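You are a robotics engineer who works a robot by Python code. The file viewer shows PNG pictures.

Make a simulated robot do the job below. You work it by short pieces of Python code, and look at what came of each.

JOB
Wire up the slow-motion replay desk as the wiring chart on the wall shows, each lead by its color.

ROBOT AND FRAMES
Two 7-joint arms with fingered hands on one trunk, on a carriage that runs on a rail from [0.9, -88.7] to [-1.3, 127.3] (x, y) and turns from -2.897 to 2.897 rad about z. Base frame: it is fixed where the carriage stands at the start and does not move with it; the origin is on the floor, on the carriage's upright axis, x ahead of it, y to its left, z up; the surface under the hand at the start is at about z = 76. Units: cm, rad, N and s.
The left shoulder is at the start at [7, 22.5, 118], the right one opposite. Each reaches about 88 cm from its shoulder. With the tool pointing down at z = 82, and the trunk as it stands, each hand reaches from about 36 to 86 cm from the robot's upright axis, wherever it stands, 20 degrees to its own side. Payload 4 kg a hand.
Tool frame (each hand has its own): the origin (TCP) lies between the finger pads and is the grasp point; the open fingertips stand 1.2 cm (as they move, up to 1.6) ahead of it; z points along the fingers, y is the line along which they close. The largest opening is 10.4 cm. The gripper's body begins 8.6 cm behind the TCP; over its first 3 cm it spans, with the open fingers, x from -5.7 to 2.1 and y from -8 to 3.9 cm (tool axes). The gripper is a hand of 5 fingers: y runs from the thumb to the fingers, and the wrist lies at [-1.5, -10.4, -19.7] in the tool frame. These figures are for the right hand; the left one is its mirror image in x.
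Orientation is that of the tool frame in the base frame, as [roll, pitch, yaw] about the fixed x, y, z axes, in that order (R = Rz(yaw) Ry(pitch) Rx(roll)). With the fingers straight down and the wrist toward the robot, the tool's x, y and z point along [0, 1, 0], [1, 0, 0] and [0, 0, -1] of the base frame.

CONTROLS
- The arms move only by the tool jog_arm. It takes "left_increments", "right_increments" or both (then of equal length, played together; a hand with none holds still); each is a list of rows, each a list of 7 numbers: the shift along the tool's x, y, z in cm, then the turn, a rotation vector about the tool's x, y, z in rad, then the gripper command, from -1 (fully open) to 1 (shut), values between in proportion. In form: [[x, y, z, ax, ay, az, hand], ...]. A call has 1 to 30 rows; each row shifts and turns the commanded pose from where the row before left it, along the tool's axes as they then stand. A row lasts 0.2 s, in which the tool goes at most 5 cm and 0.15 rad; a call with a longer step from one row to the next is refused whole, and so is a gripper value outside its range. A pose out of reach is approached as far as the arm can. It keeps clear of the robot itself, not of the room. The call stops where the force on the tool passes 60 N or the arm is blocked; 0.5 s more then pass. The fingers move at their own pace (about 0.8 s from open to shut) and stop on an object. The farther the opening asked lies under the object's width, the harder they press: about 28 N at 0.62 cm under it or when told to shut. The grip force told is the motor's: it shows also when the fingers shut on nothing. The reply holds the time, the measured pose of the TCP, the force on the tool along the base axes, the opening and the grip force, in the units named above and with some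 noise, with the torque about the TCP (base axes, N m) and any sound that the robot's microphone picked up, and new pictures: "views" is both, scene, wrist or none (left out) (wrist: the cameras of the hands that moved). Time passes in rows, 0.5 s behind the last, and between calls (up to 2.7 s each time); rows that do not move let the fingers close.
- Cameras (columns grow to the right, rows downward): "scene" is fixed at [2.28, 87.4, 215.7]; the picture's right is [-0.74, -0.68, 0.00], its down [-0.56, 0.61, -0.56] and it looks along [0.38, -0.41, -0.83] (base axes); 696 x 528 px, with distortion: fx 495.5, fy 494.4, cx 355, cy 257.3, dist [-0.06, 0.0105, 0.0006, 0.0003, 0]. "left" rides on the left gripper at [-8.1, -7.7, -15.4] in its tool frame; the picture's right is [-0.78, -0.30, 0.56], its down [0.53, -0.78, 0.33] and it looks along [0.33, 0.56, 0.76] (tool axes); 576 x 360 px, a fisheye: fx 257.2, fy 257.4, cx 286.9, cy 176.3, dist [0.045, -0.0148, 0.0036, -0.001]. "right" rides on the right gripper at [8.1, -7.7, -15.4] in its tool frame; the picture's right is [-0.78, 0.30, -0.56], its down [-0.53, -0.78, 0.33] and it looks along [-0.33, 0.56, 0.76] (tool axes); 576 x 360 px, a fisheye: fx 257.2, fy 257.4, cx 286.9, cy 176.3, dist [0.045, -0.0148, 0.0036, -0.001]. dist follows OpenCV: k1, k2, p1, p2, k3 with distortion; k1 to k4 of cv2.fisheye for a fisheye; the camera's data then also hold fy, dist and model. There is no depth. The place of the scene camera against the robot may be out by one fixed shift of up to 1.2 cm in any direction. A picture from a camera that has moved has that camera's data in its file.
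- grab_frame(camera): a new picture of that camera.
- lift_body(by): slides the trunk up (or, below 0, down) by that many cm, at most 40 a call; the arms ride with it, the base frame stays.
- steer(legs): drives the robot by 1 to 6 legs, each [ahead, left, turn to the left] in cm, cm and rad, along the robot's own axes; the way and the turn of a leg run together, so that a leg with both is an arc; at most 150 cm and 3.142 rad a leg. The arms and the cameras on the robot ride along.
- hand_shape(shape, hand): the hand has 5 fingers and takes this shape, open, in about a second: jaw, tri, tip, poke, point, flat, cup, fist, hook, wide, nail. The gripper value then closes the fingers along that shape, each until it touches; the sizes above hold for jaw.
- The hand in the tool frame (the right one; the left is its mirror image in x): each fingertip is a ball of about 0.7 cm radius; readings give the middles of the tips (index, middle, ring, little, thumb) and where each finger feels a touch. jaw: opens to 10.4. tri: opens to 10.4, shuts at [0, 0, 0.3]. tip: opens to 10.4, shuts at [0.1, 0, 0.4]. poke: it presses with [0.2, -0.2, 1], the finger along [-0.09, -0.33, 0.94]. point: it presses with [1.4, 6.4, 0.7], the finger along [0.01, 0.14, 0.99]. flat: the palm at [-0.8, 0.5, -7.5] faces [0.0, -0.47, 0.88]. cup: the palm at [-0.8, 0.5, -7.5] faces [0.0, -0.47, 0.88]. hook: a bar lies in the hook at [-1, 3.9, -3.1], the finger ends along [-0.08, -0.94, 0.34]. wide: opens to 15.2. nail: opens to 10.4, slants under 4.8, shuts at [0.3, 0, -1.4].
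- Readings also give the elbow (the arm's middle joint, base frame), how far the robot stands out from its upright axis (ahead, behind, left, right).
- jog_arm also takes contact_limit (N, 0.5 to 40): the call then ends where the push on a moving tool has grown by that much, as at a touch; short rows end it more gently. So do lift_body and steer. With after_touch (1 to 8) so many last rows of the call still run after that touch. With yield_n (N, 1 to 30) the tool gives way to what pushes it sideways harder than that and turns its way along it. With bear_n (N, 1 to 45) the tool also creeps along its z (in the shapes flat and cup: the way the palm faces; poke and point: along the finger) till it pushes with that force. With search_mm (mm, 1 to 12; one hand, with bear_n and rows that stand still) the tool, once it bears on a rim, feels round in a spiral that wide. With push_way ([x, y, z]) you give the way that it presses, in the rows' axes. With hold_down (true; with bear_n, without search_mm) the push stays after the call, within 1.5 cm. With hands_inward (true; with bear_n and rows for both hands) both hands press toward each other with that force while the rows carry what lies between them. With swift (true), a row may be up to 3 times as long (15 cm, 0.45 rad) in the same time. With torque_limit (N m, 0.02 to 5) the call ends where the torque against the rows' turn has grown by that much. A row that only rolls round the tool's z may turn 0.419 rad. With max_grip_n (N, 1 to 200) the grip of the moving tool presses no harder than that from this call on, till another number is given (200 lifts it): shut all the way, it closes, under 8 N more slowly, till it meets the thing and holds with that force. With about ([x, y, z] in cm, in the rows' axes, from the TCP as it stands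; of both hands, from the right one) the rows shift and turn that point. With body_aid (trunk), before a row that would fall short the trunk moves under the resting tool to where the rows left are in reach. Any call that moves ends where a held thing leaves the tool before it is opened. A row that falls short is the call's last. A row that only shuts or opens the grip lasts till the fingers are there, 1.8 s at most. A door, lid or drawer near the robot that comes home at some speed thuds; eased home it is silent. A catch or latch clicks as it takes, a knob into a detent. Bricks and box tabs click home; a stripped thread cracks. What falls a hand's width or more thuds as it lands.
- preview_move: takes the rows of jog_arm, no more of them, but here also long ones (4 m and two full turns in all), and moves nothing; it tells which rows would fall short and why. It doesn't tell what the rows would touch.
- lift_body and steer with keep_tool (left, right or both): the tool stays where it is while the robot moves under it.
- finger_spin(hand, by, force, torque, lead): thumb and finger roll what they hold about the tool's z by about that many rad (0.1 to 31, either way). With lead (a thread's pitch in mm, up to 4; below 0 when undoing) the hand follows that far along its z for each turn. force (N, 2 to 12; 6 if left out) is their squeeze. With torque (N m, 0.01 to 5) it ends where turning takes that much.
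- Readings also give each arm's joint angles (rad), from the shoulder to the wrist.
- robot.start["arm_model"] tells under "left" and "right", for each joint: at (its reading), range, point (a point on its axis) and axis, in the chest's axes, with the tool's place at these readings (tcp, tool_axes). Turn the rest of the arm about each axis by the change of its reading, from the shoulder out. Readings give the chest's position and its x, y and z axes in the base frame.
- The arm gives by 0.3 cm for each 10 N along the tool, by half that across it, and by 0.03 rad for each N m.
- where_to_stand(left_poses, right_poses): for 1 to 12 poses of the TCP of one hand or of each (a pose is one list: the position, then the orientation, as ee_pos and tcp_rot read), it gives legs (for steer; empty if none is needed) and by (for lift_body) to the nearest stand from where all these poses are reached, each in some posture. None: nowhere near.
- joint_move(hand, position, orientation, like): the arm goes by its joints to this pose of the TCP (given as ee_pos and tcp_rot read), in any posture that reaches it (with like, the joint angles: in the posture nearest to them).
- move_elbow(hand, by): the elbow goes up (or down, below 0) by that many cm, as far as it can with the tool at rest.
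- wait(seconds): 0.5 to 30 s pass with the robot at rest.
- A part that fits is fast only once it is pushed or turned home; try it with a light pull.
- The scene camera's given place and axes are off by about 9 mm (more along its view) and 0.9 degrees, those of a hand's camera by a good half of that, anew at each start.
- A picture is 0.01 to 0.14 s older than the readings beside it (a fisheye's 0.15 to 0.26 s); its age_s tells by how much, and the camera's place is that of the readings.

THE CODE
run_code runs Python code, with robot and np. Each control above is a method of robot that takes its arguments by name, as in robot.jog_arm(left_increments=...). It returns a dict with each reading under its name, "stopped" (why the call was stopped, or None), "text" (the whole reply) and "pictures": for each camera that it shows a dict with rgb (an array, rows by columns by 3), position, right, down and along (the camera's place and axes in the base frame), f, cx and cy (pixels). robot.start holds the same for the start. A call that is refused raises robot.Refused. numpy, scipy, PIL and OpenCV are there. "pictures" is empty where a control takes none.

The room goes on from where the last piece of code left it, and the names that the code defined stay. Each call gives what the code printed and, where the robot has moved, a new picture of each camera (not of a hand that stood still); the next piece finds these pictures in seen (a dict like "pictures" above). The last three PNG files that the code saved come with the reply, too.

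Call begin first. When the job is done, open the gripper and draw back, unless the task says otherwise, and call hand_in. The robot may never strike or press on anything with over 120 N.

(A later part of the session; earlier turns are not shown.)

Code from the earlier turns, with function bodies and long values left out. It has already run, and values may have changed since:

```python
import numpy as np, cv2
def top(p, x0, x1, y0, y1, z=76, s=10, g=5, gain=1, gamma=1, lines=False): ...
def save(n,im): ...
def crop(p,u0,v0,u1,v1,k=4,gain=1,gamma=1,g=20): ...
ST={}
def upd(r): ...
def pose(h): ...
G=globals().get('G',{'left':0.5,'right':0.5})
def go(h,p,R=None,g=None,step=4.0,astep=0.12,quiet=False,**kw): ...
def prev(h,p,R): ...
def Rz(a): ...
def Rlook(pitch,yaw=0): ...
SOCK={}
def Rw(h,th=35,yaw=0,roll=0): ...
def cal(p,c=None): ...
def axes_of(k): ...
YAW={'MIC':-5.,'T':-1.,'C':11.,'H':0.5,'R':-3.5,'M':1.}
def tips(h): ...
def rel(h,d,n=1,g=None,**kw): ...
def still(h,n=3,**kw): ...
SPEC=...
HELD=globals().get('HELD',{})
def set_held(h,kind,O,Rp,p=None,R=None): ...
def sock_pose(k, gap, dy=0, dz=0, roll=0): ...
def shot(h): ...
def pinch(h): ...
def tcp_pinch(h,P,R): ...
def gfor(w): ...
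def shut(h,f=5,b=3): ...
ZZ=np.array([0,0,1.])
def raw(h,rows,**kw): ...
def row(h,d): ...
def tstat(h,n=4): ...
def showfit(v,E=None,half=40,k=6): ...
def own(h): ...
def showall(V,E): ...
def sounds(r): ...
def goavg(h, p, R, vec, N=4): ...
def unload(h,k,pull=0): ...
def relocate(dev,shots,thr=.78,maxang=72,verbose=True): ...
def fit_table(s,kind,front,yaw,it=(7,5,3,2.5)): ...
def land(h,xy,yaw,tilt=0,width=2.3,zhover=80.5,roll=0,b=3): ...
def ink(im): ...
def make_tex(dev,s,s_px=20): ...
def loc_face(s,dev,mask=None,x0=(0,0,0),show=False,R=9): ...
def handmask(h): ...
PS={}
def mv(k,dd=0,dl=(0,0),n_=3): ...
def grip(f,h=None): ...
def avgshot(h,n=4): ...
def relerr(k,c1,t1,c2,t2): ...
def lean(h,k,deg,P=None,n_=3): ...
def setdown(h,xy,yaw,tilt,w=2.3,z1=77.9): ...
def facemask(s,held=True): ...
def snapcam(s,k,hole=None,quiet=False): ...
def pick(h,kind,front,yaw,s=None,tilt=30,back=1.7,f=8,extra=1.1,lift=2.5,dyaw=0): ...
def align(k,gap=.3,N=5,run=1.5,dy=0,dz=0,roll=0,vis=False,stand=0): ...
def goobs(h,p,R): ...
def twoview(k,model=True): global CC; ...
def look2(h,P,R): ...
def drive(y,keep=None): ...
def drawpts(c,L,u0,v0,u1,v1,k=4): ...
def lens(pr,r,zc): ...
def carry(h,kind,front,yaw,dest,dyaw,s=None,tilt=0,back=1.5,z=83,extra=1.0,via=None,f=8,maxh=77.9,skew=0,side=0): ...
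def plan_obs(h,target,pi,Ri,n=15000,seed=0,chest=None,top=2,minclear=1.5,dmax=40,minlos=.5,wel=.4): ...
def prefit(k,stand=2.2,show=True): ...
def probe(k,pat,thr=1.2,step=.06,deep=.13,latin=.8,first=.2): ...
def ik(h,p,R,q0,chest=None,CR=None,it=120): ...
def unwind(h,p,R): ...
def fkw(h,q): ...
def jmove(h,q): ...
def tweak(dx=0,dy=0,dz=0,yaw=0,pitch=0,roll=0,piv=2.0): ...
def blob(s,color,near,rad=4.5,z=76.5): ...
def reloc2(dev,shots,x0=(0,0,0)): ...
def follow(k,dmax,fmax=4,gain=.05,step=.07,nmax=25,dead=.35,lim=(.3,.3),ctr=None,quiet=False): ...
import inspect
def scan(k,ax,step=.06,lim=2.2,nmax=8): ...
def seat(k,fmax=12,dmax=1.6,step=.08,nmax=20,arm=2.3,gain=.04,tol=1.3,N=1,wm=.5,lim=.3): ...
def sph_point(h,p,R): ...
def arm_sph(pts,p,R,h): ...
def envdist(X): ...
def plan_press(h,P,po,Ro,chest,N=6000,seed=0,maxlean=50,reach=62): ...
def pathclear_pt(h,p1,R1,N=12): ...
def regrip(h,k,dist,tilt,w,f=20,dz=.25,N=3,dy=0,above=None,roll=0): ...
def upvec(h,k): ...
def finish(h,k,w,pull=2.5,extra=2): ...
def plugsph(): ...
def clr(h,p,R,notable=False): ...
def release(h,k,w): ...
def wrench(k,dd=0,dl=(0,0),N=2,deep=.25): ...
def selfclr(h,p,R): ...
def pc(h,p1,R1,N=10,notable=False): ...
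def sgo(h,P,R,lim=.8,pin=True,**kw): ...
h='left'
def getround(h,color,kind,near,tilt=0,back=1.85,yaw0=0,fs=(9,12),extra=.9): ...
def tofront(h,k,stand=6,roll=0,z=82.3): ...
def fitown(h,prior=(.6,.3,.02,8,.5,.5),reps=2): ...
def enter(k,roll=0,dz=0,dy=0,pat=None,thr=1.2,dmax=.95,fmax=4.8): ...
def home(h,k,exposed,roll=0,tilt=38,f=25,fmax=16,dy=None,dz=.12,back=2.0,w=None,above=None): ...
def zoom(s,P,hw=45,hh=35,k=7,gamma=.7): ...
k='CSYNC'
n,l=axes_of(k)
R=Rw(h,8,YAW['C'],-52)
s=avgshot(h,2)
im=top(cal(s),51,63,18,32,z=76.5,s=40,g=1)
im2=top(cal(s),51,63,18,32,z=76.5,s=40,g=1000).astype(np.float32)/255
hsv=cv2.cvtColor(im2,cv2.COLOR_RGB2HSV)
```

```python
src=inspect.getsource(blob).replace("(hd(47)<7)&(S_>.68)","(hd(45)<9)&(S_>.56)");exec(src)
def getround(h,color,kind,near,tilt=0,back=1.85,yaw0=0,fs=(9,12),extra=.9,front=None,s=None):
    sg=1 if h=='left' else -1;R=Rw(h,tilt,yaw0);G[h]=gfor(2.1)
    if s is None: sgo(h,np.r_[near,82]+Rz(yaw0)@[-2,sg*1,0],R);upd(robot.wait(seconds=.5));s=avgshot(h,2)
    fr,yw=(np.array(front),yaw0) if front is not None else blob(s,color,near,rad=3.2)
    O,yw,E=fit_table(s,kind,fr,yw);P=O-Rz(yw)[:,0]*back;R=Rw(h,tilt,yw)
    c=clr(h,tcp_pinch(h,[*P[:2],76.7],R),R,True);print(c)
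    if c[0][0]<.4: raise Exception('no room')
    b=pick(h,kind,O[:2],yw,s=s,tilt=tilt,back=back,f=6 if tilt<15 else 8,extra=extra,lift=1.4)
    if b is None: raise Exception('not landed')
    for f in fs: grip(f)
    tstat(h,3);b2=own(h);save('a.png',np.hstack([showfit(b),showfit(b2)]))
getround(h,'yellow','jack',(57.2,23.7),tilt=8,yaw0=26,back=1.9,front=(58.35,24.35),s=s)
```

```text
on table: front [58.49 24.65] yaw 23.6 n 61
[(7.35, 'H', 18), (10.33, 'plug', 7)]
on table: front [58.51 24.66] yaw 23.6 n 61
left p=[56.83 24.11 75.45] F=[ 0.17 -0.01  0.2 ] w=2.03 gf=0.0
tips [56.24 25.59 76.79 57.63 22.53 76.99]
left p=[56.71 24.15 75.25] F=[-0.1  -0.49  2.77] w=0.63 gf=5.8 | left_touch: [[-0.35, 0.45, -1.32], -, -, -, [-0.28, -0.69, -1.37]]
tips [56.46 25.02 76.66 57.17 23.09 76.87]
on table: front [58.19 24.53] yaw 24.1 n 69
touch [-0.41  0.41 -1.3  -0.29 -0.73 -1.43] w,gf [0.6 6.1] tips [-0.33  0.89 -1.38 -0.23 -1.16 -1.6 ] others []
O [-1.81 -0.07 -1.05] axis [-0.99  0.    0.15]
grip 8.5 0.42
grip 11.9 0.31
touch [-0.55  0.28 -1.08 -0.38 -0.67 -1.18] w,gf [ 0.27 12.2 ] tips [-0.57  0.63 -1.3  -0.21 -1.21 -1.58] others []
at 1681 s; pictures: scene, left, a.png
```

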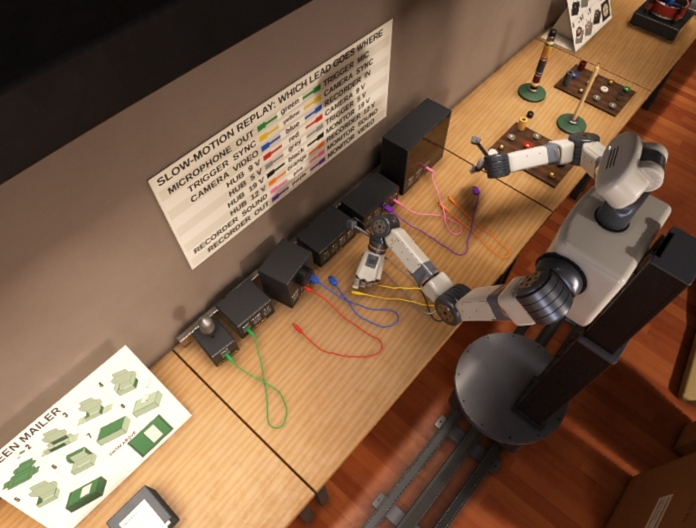

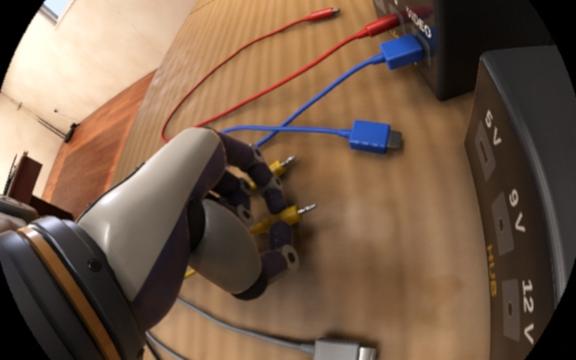

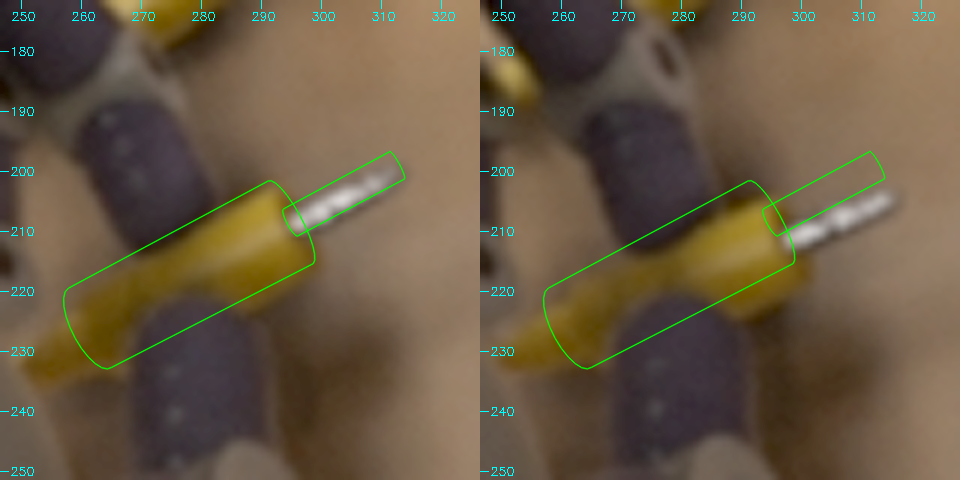

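```python
p,R=pose(h);P0=p+R@pinch(h)
raw(h,[row(h,[0,0,-.15])]*12,contact_limit=1.5);G[h]=gfor(2.0);still(h,n=4,quiet=True);rel(h,[0,0,1.6],n=3,quiet=True);upd(robot.wait(seconds=.5))
s=avgshot(h,2);save('a.png',top(cal(s),53,62,20,29,z=76.54,s=70,g=1));print(P0)
print(blob(s,'yellow',(57.0,24),rad=2.6))
```

```text
[56.82 24.06 77.93]
blob yellow [57.84 24.24] front [58.38 24.62] yaw 35 len 1.5
(array([58.38, 24.62]), np.float64(35.171194787450546))
at 1687 s; pictures: scene, left, a.png
```

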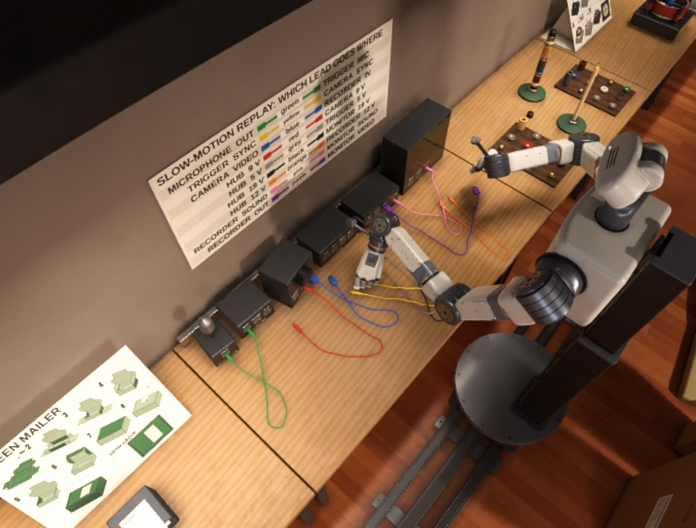

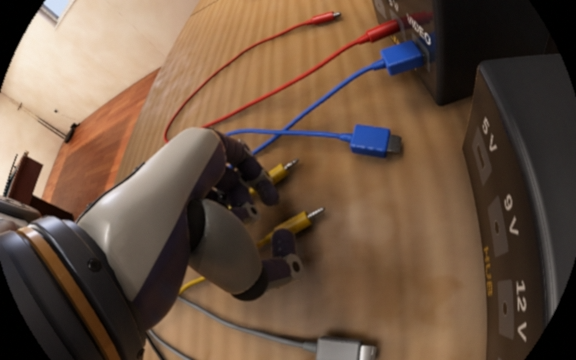

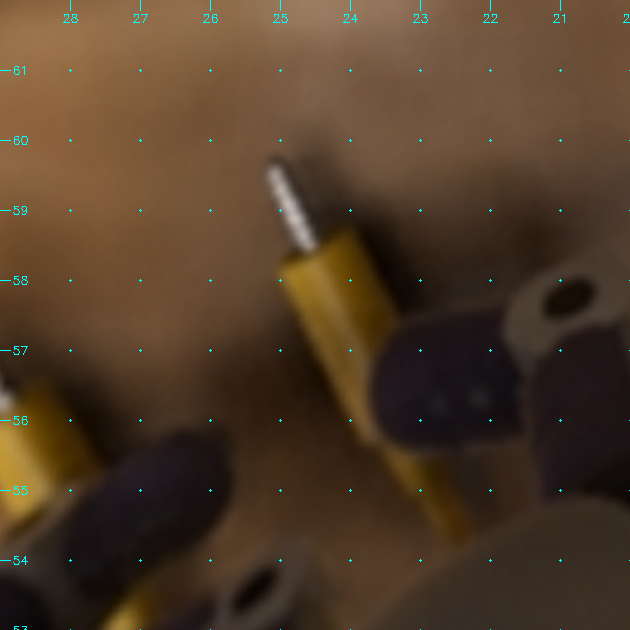

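```python
def pick2(h,kind,front,yaw,tilt=0,back=1.9,f=6,extra=.9,lift=1.4,fs=(9,)):
    P=np.array(front)-Rz(yaw)[:2,0]*back;R=Rw(h,tilt,yaw);c=clr(h,tcp_pinch(h,[*P,76.7],R),R,True)
    if c[0][0]<.4: raise Exception('no room %s'%c)
    land(h,P,yaw,tilt=tilt,width=SPEC[kind]['bw']+extra)
    if tips(h)[[0,4],2].max()>77.25: save('a.png',crop(shot(h),200,130,400,320,k=4,gamma=.7));raise Exception('not on the desk')
    shut(h,f=f,b=3);g0=avgshot(h,2);O,yw,E=fit_table(g0,kind,np.array(front),yaw,it=(4,3,2.5));set_held(h,kind,O,Rz(yw),g0['tcp'],g0['R']);HELD['on']=True
    rel(h,[0,0,lift],n=4,quiet=True)
    for f in fs: grip(f)
    tstat(h,3);b=own(h);print('O',HELD['O'],'axis',HELD['R'][:,0]);save('a.png',np.hstack([showfit((g0,g0['tcp'],g0['R']),E),showfit(b)]))
pick2(h,'jack',(58.42,24.52),26,tilt=8,back=2.0)
```

```text
left p=[56.62 23.9  75.36] F=[-0.63 -0.31  1.93] w=2.03 gf=0.0 | left_touch: [[-0.2, 1.76, -0.69], -, -, -, [0.11, -1.78, -0.75]]
tips [55.96 25.4  76.7  57.43 22.33 76.9 ]
left p=[56.58 23.92 75.31] F=[ 0.01 -0.02  2.6 ] w=0.66 gf=6.2 | left_touch: [[-0.4, 0.38, -1.26], -, -, -, [-0.22, -0.66, -1.35]]
tips [56.36 24.82 76.73 57.11 22.91 76.93]
on table: front [58.43 24.5 ] yaw 25.4 n 88
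grip 8.9 0.47
touch [-0.38  0.28 -1.31 -0.24 -0.72 -1.43] w,gf [0.47 9.03] tips [-0.33  0.83 -1.39 -0.27 -1.14 -1.6 ] others []
O [-2.3  -0.21 -1.09] axis [-0.99 -0.01  0.14]
at 1698 s; pictures: scene, left, a.png
```

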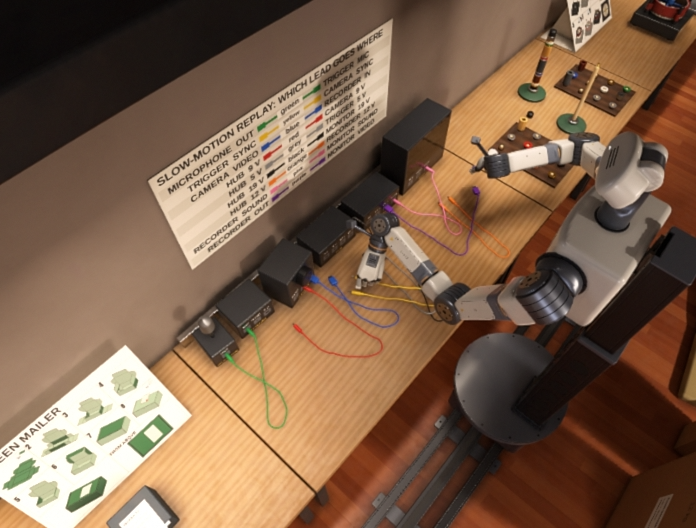

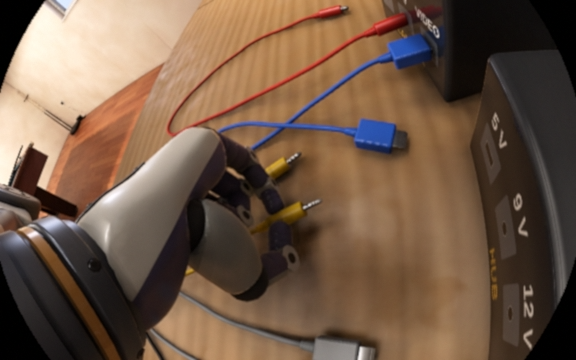

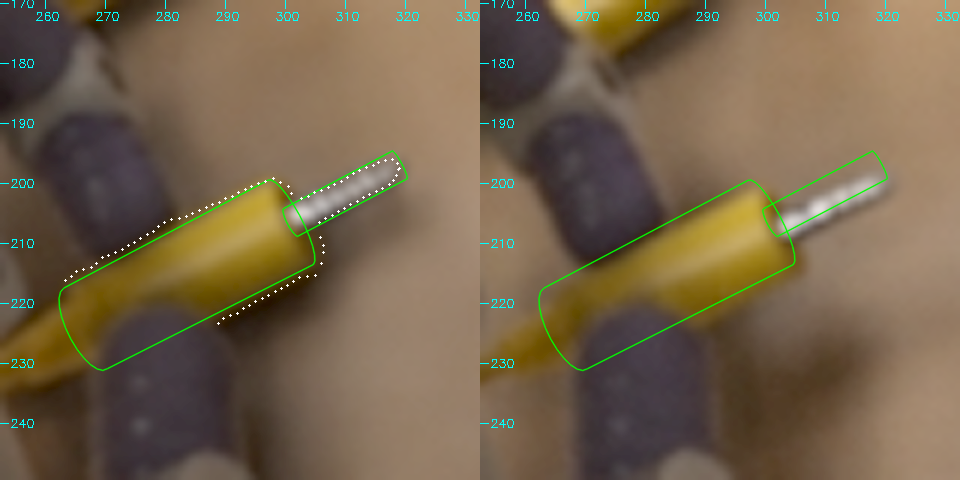

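```python
rel(h,[0,0,5.5],n=5,quiet=True)
R=Rw(h,8,14);sgo(h,[56,25,83.5],R,step=1.5,astep=.07)
drive(17)
k='CSYNC';n,l=axes_of(k)
tofront(h,k,7,roll=-52,z=83);save('a.png',fitown(h));tstat(h,3)
save('b.png',top(cal(shot('scene')),20,80,-5,80,z=76.5,s=11))
```

```text
chest [-0.27, 16.78, 119.34] None
fit d [ 0.   -0.   -0.   -0.   -0.09  0.  ] n [(33, 57)] rms 0.50 O [-2.46 -0.27 -1.08] tilt 7.9 yaw 1.9 anch [ 2.2 -0.  -0. ] off []
touch [-0.39  0.34 -1.09 -0.42 -0.68 -1.31] w,gf [0.4  8.83] tips [-0.43  0.74 -1.25 -0.39 -1.24 -1.49] others []
at 1711 s; pictures: scene, right, left, a.png, b.png
```

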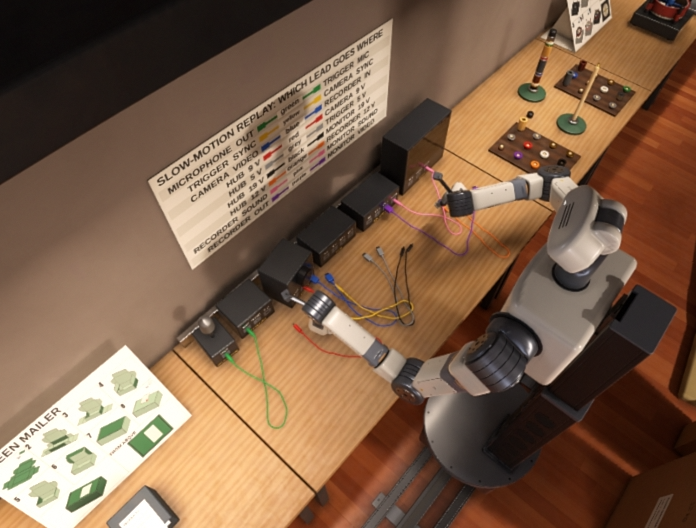

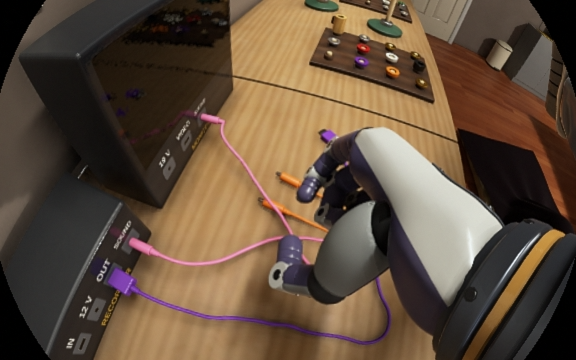

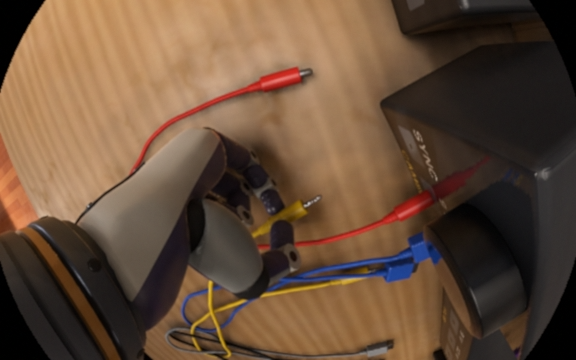

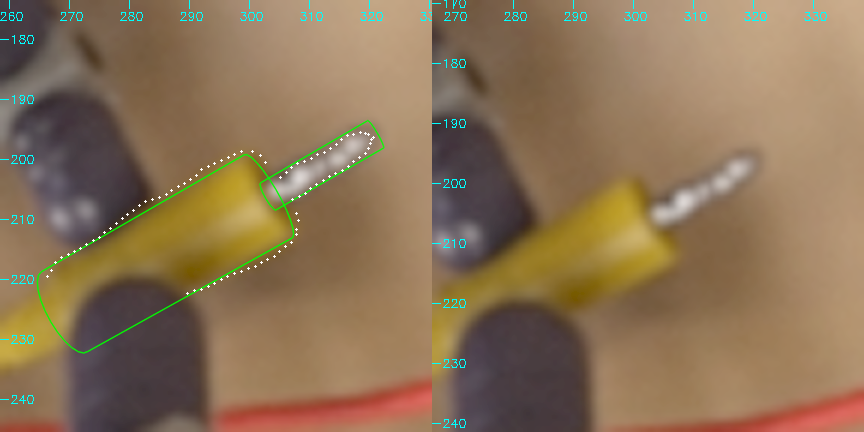

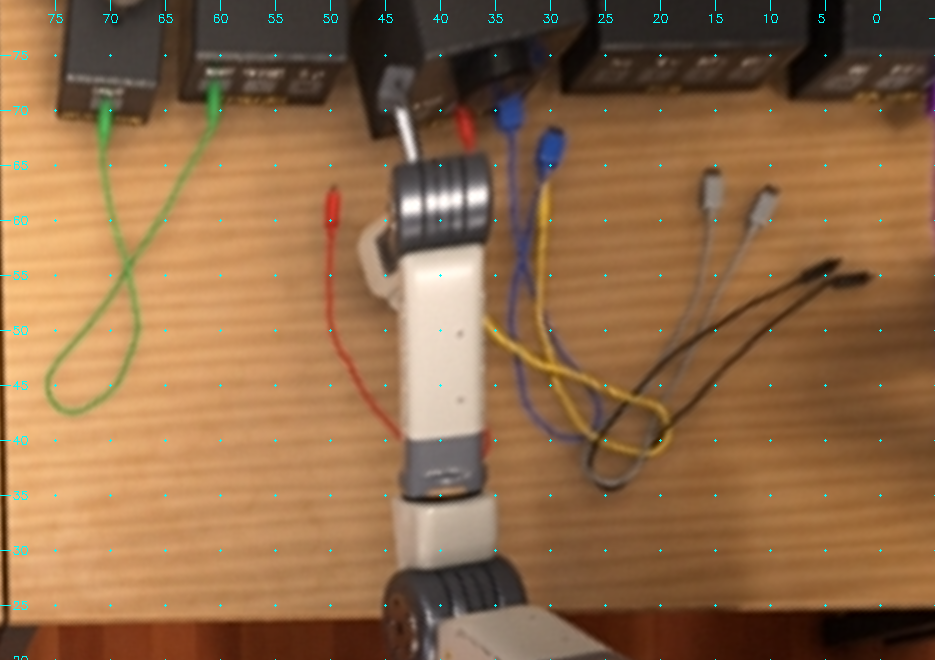

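```python
HELD['O']=HELD['O']-HELD['R'][:,0]*.04
print(clr(h,*sock_pose(k,-.85,roll=-52)))
enter(k,roll=-52,dz=0)
```

```text
[(0.6, 'lens', 3), (1.23, 'C', 4)]
(1.25, 'lens', 3) 40.0
left p=[61.52 41.37 78.53] F=[-0.9  0.8 -0.2] w=0.40 gf=8.9 | left_touch: [[-0.39, 0.32, -1.07], -, -, -, [-0.38, -0.66, -1.36]] err 0.32 cm 0.010 rad
align err [-0.29 -0.11 -0.21] sd [0.04 0.06 0.06]
[0. 0.] touch at 0.19 [-2.01 -0.19  0.06] 0.41
[0.   0.16] touch at 0.19 [-1.83  0.07 -0.65] 0.4
[ 0.   -0.16] touch at 0.21 [-1.3  -0.51  0.57] 0.47
[0.14 0.08] touch at 0.15 [-1.59 -0.5   0.15] 0.47
[-0.14  0.08] touch at 0.28 [-2.   -0.3   0.42] 0.42
[ 0.14 -0.08] touch at 0.22 [-1.68 -0.24 -0.1 ] 0.42
[-0.14 -0.08] touch at 0.14 [-2.14  0.29  0.21] 0.43
[0.   0.32] touch at 0.13 [-1.35  0.72 -1.64] 0.49
True 0.2080593850109685 [0.   0.32]
d [0.27 0.81] F [1.9 1.3 2.7 2.9 3.2 4.3 4.5 4.5 4.4 4.9] lat [0.03 0.2 ] side [-0.18  0.27] w 0.41
touch [-0.21  0.24 -0.96 -0.06 -0.7  -0.97] w,gf [0.42 9.1 ] tips [-0.47  0.8  -1.38 -0.3  -1.05 -1.48] others []
at 1784 s; pictures: scene, left, a.png
```

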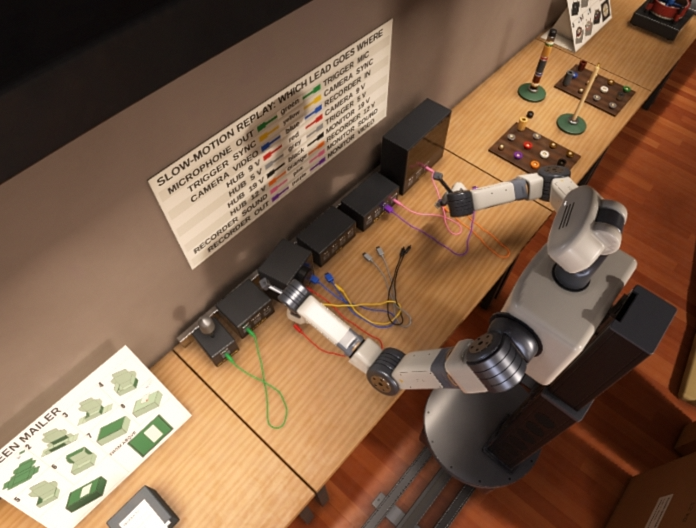

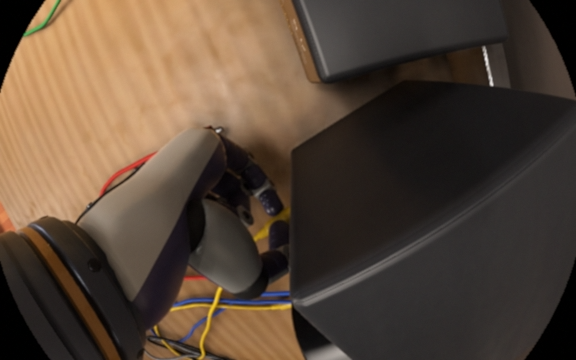

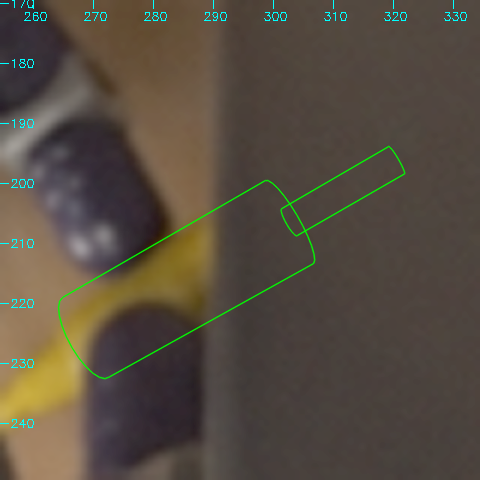

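```python
def pulltest(k,lim=1.8,nmax=8):
    out=[]
    for i in range(nmax):
        F=mv(k,-.08,n_=4);out.append(np.r_[PS['d'],F])
        if F[0]>lim: break
    print(np.round(out,2));return F[0]>lim
a=avgshot(h,4);save('a.png',crop(a,225,190,305,260,k=8,gamma=.6))
print(pulltest(k));tstat(h,2)
```

```text
stopped in row 5 (left hand): the held thing left the tool; the commanded pose is now the measured one
Traceback (most recent call last):
  File "code180", line 8, in <module>
    print(pulltest(k));tstat(h,2)
          ~~~~~~~~^^^
  File "code180", line 4, in pulltest
    F=mv(k,-.08,n_=4);out.append(np.r_[PS['d'],F])
RuntimeError: stopped
at 1791 s; pictures: scene, left, a.png
```

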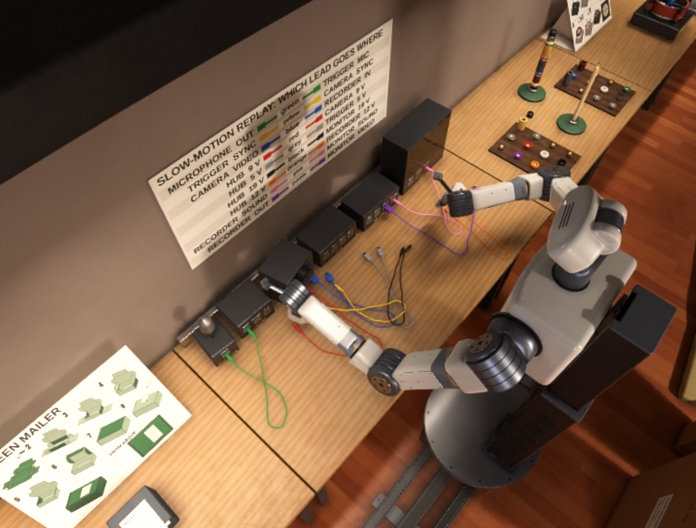

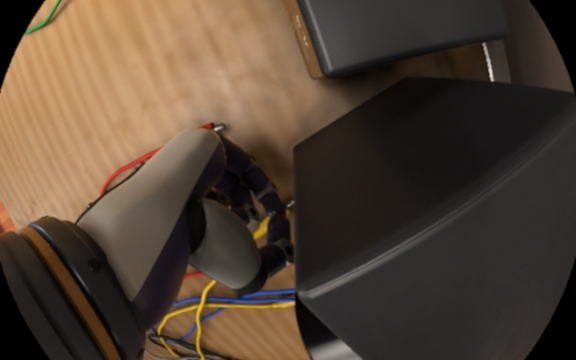

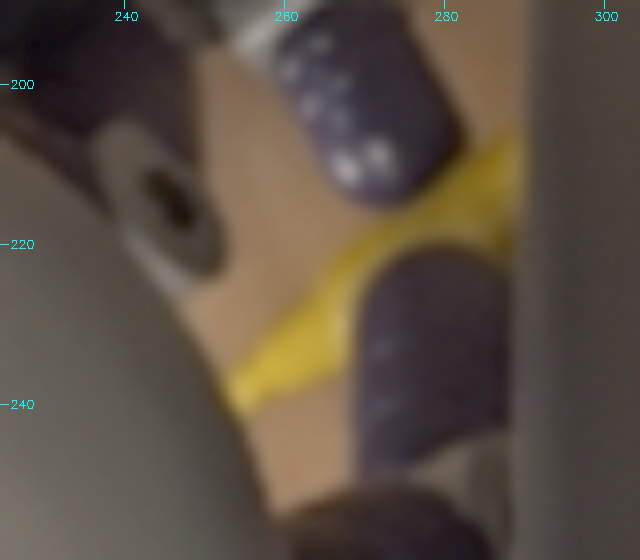

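```python
HELD['on']=False;print(ST['text'][-300:] if 'text' in ST else '')
G[h]=gfor(2.1);rel(h,-n*5+ZZ*3,n=4,quiet=True)
VT=[]
for P,R in(([55,47,85],Rw(h,20,10,-20)),([54,45,85],Rw(h,25,10)),([53,38,85],Rw(h,15,5))):
    sgo(h,P,R);upd(robot.wait(seconds=.5));VT.append(avgshot(h,3))
save('a.png',top(cal(VT[1]),46,70,24,54,z=76.5,s=30,g=2))
save('b.png',top(cal(VT[2]),46,70,20,50,z=76.5,s=30,g=2))
save('c.png',top(cal(shot('scene')),20,80,-5,80,z=76.5,s=11))
```

```text
at 1797 s; pictures: scene, left, a.png, b.png, c.png
```

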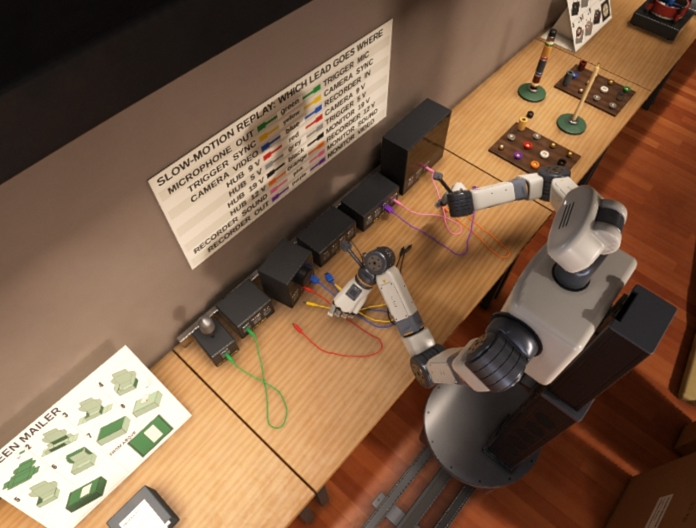

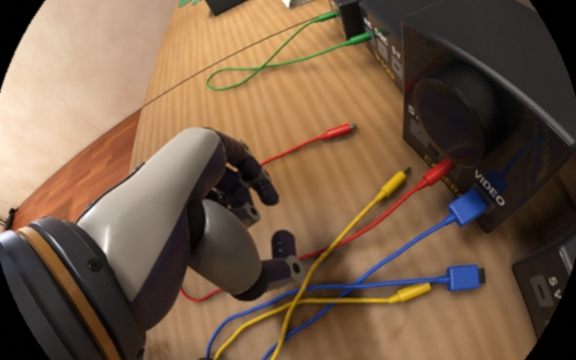

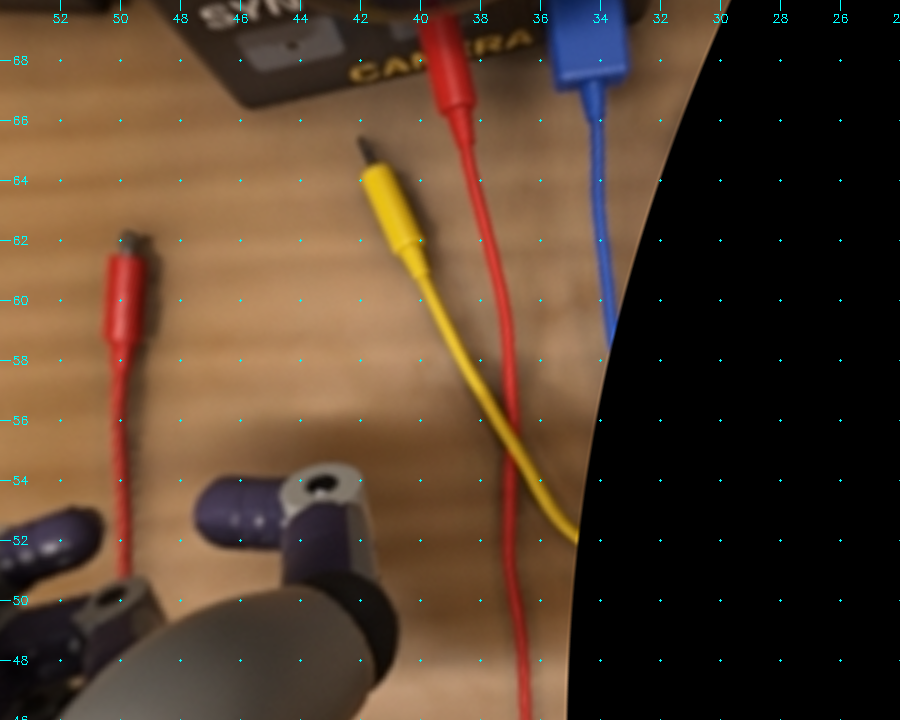

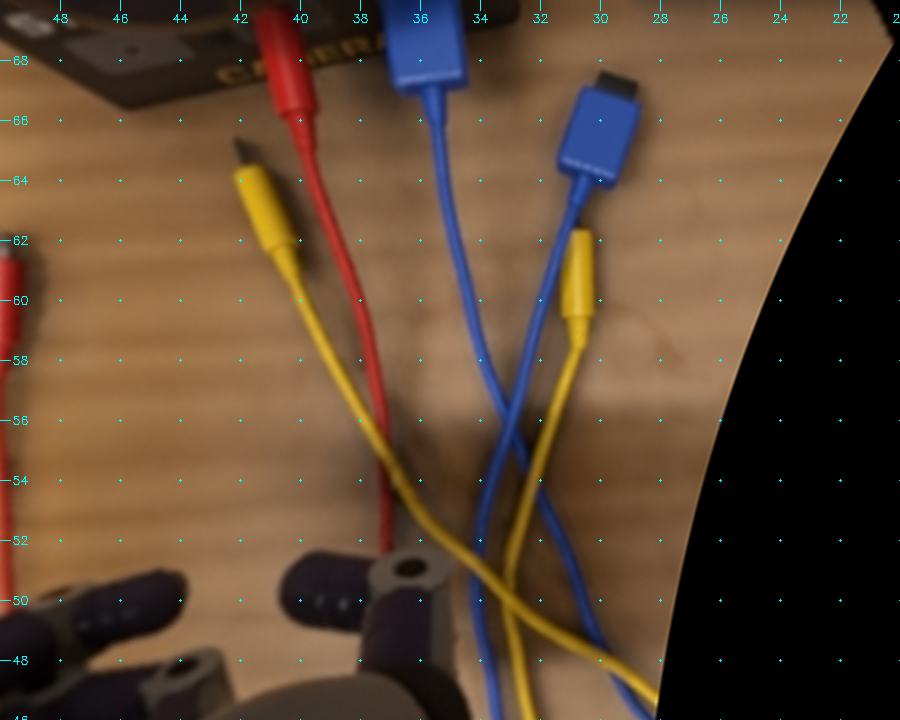

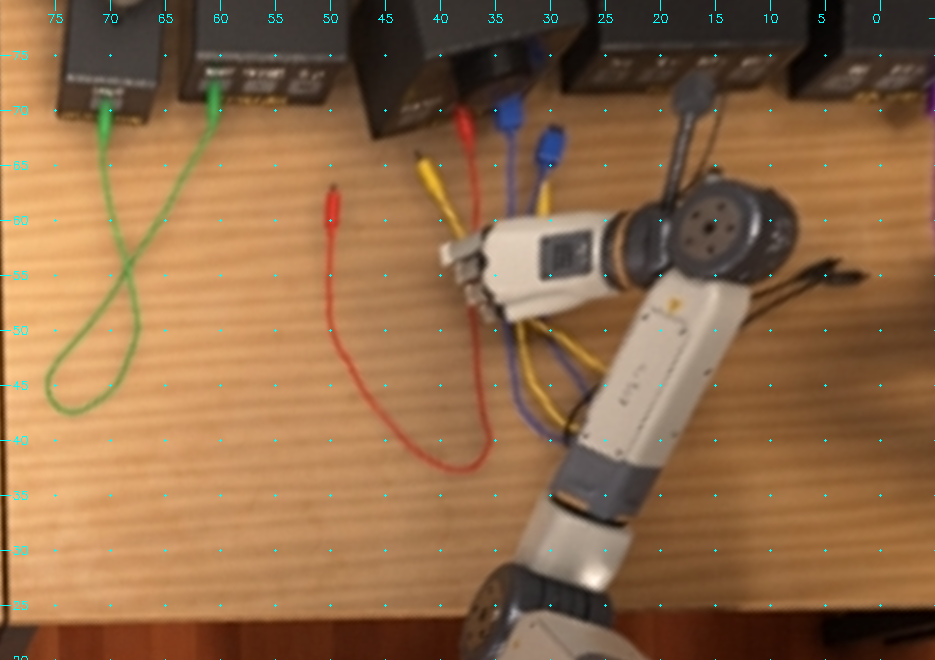

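```python
R=Rw(h,0,-20);sgo(h,[46,40,88],R);upd(robot.wait(seconds=.5));a=avgshot(h,3)
print(cal(a)['position'])
R=Rw('right',10,0);sgo('right',[52,-8,88],R);upd(robot.wait(seconds=.5));b=avgshot('right',3)
save('a.png',top(cal(shot('scene')),28,72,-6,52,z=76.5,s=16))
R=Rlook(0,0)
print(prev(h,tcp_pinch(h,[42,40,88],R),R),pc(h,tcp_pinch(h,[42,40,88],R),R))
```

```text
[ 51.    29.96 102.01]
every row is in reach
left fingertips at the last pose, as now bent (base frame): [[44.0, 40.0, 87.9], [41.8, 41.0, 91.3], [41.5, 42.6, 92.0], [41.5, 43.7, 92.7], [40.3, 39.9, 88.0]] ((11.15, 'table', 0), 18.8)
at 1800 s; pictures: scene, right, left, a.png
```

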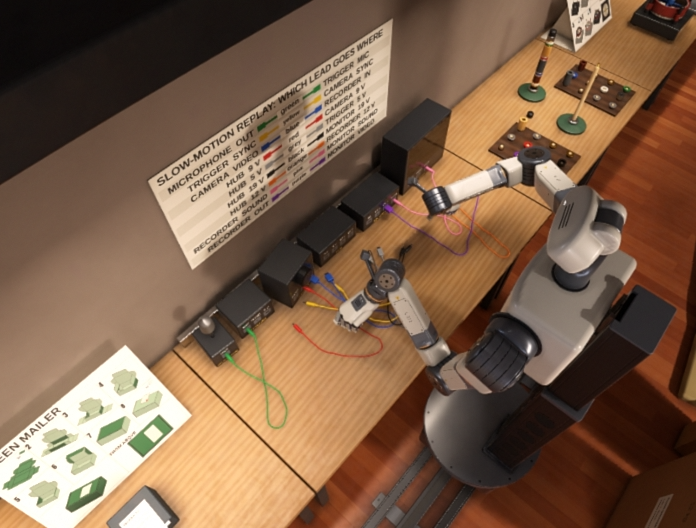

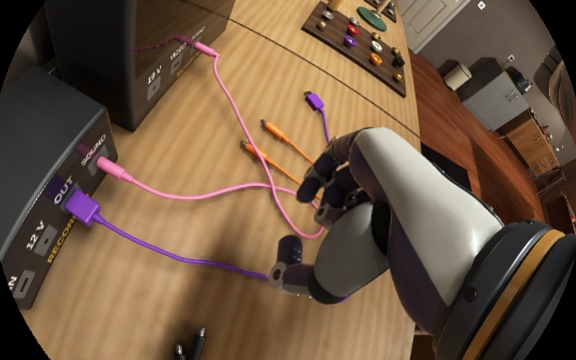

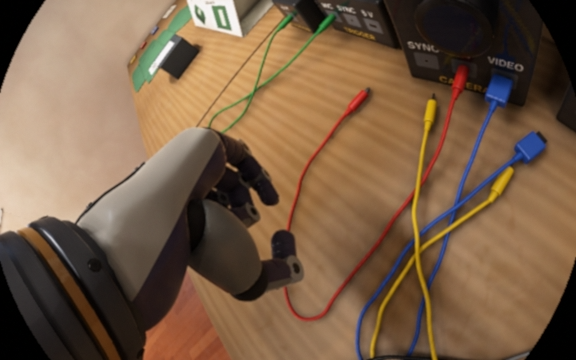

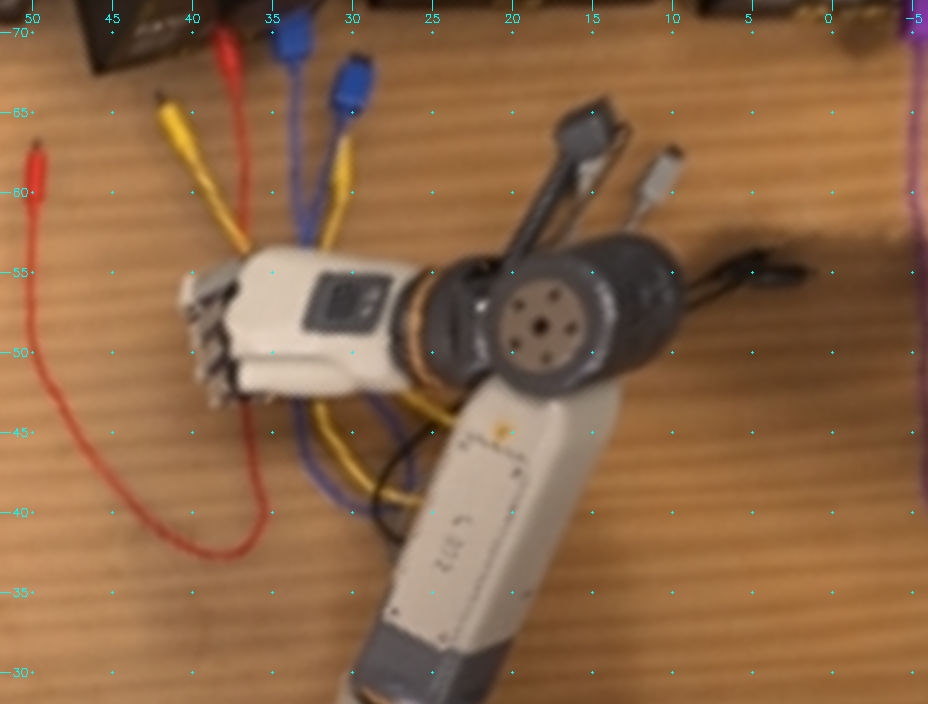

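```python
sgo('left',[52,62,90],Rw('left',25,0))
R=Rw('right',0,10);print(prev('right',tcp_pinch('right',[44,10,85],R),R))
sgo('right',[46,8,85],R);upd(robot.wait(seconds=.5));b=avgshot('right',3)
save('a.png',top(cal(b),32,66,4,38,z=76.5,s=28,g=2))
save('b.png',top(cal(shot('scene')),28,72,-6,52,z=76.5,s=16))
print(ST['right_joint angles'],ST['right_elbow'])
```

```text
every row is in reach
right fingertips at the last pose, as now bent (base frame): [[44.3, 7.9, 85.1], [42.8, 10.2, 88.4], [41.1, 10.2, 89.3], [39.9, 10.1, 89.9], [43.5, 12.0, 85.2]]
right p=[45.55  7.92 83.9 ] F=[0.  0.2 0.3] w=2.68 gf=0.1 err 0.41 cm 0.005 rad
[1.323, 0.286, -1.759, 1.756, 1.141, -2.0, 2.904] [39.25, -12.92, 110.59]
at 1804 s; pictures: scene, right, left, a.png, b.png
```

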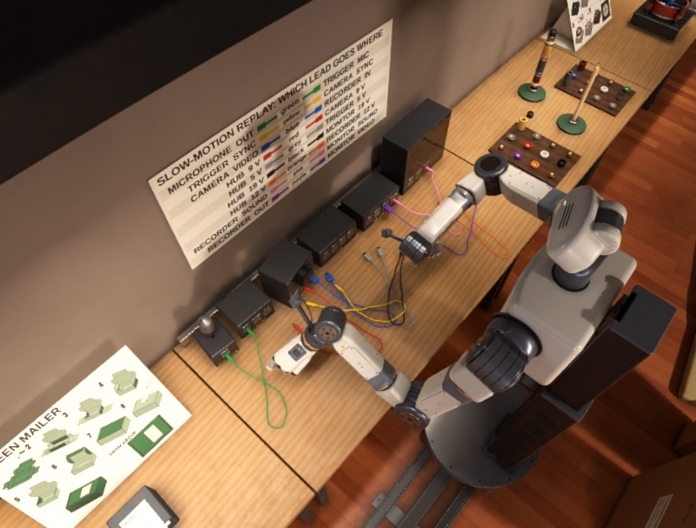

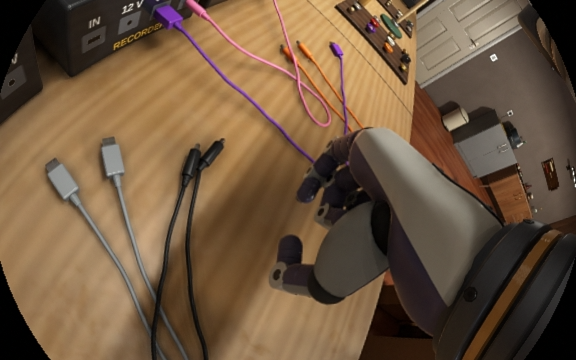

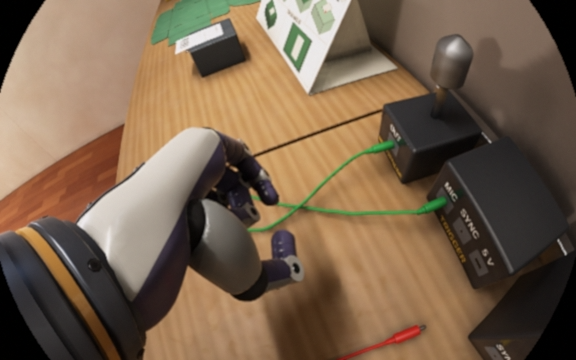

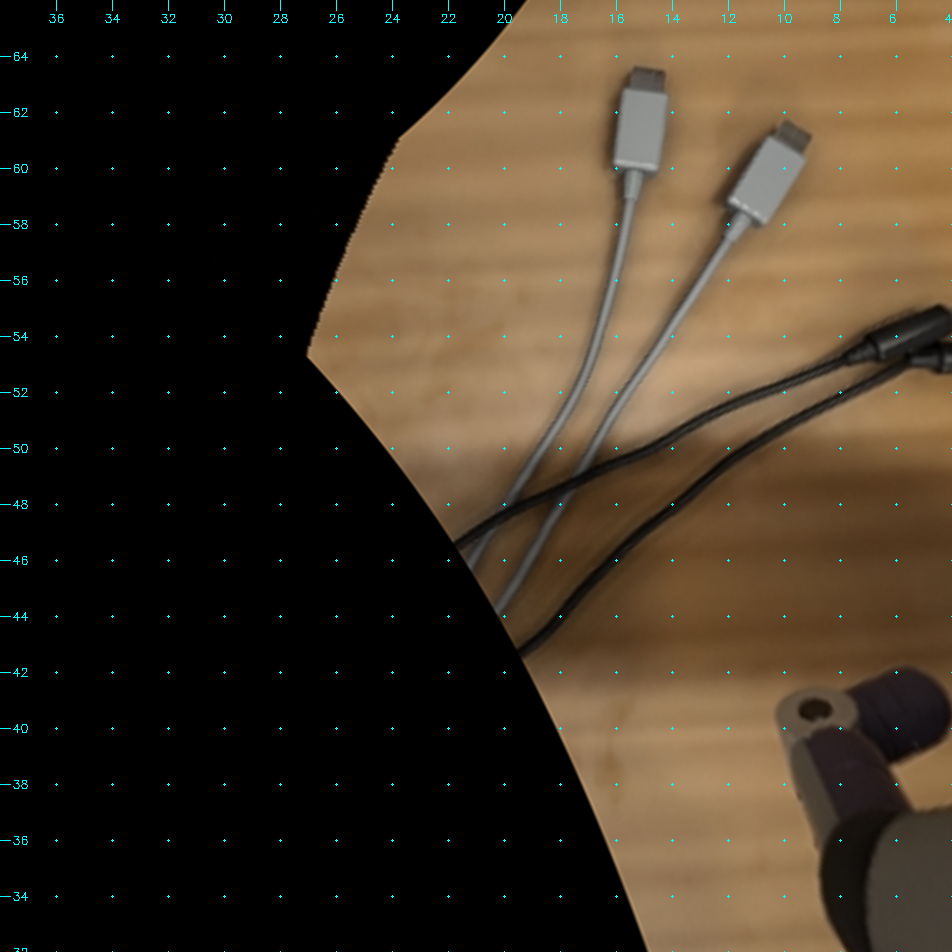

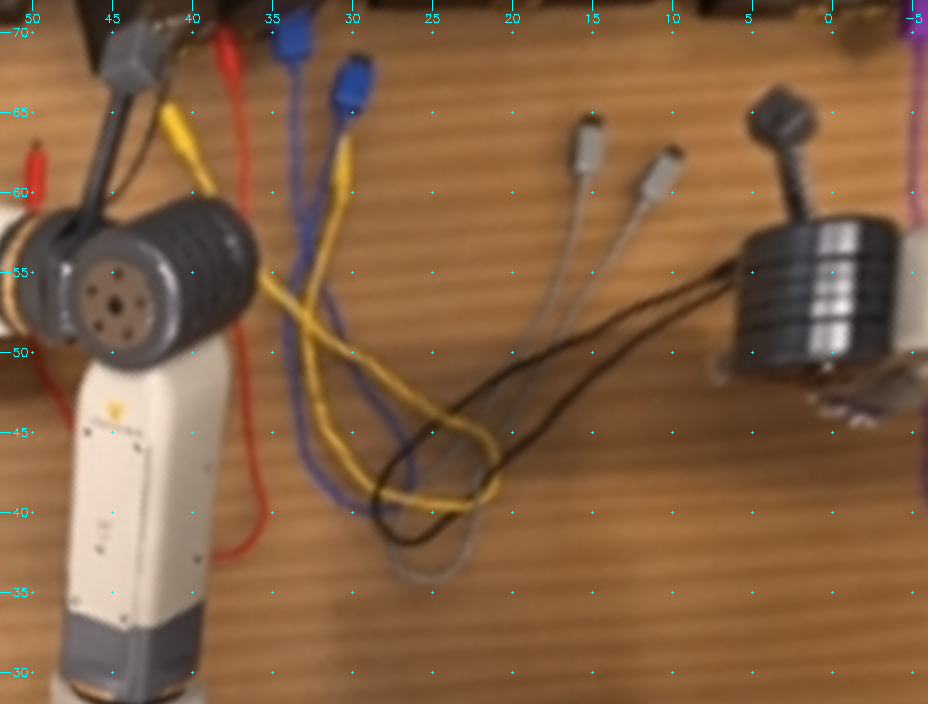

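```python
sgo('right',[52,-12,91],Rw('right',25,0))
def Rpt(pitch=0,yaw=0): return Rlook(pitch,yaw)
def ptpose(h,P,R): return np.array(P,float)-R@(np.array([1.4,6.48,-.1])*([1,1,1] if h=='right' else [-1,1,1]))
def clr_pt(h,p,R):
    X,r=sph_point(h,p,R);D=envdist(X);D.pop('table');Y,q=plugsph();D['plug']=(np.linalg.norm(X[:,None]-Y[None],axis=2)-q[None]).min(1)
    return min((round(float((v-r).min()),2),a,int((v-r).argmin())) for a,v in D.items())
def sweep(h,path,R,z=76.78,step=.5,hover=83):
    for P in path:
        c=clr_pt(h,ptpose(h,[*P,z],R),R)
        if c[0]<.3: raise Exception('no room %s'%(c,))
    p=ptpose(h,[*path[0],hover],R);c=pathclear_pt(h,p,R)
    if c[0]<.5: raise Exception('blocked %s'%(c,))
    go(h,p,R,quiet=True);goavg(h,ptpose(h,[*path[0],78],R),R,[0,0,-1.5],N=3)
    r=raw(h,[row(h,[0,0,-.13])]*13,contact_limit=2);print('landed',tips(h)[0].round(2),bool(r['stopped']))
    if r['stopped']: raw(h,[row(h,[0,0,.1])])
    for A,B_ in zip(path[:-1],path[1:]):
        d=np.r_[np.array(B_)-A,0];N=int(np.ceil(np.linalg.norm(d)/step));r=raw(h,[row(h,d/N)]*N,contact_limit=6)
        if r['stopped']: print(r['stopped']);break
    print('end',tips(h)[0].round(2));rel(h,[0,0,6],n=4,quiet=True)
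h='left';R=Rpt(5,0);sgo(h,[54,46,88],R)
upd(robot.hand_shape(shape='point',hand=h));print(ST['left_fingertips'],G[h]);print(R.round(2))
for P in((62.5,39.2),(61.7,42.6),(57.6,31.8)): print(clr_pt(h,ptpose(h,[*P,76.8],R),R))
```

```text
[[-1.41, 6.53, -0.1], [0.91, -0.81, -5.58], [2.5, -0.97, -6.03], [3.79, -0.99, -6.29], [-1.92, 3.31, -2.73]] 0.5961538461538461
[[ 0.    1.    0.09]
 [ 1.    0.    0.  ]
 [ 0.    0.09 -1.  ]]
(1.04, 'plug', 1)
(3.88, 'plug', 0)
(6.8, 'plug', 0)
at 1811 s; pictures: scene, right, left
```

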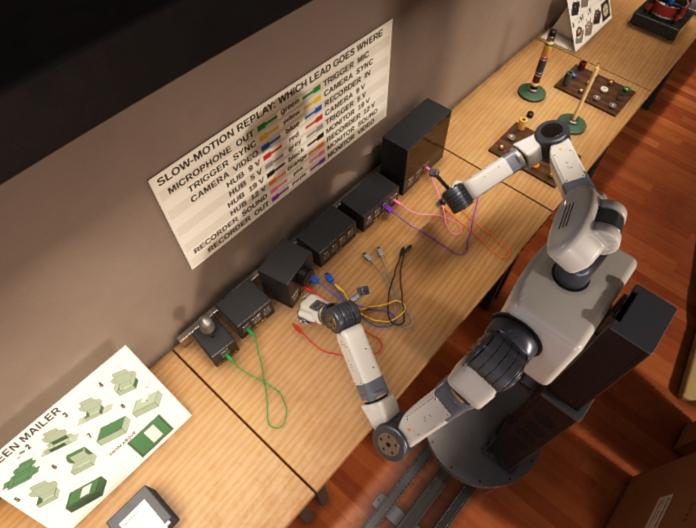

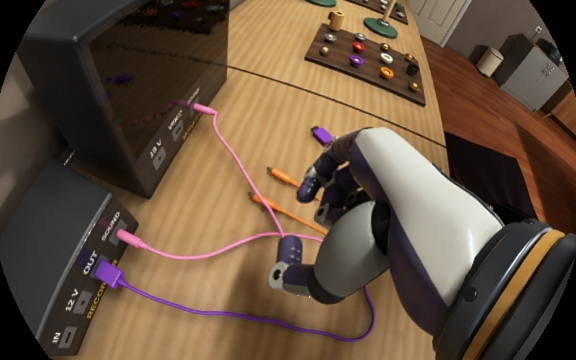

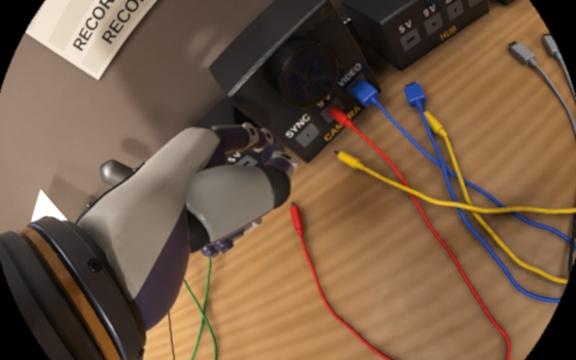

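```python
sweep(h,[(62.5,39.15),(61.7,42.7)],R)
sweep(h,[(58.2,31.65),(57.6,29.5),(56.8,26.3)],R)
sgo(h,[53,42,87],Rpt(8,0));upd(robot.wait(seconds=.5));a=avgshot(h,3)
save('a.png',top(cal(a),46,70,18,54,z=76.5,s=26,g=2))
```

```text
landed [62.25 39.12 76.62] True
end [61.76 42.6  76.69]
landed [57.82 31.47 76.84] True
end [56.59 26.29 76.98]
at 1837 s; pictures: scene, left, a.png
```

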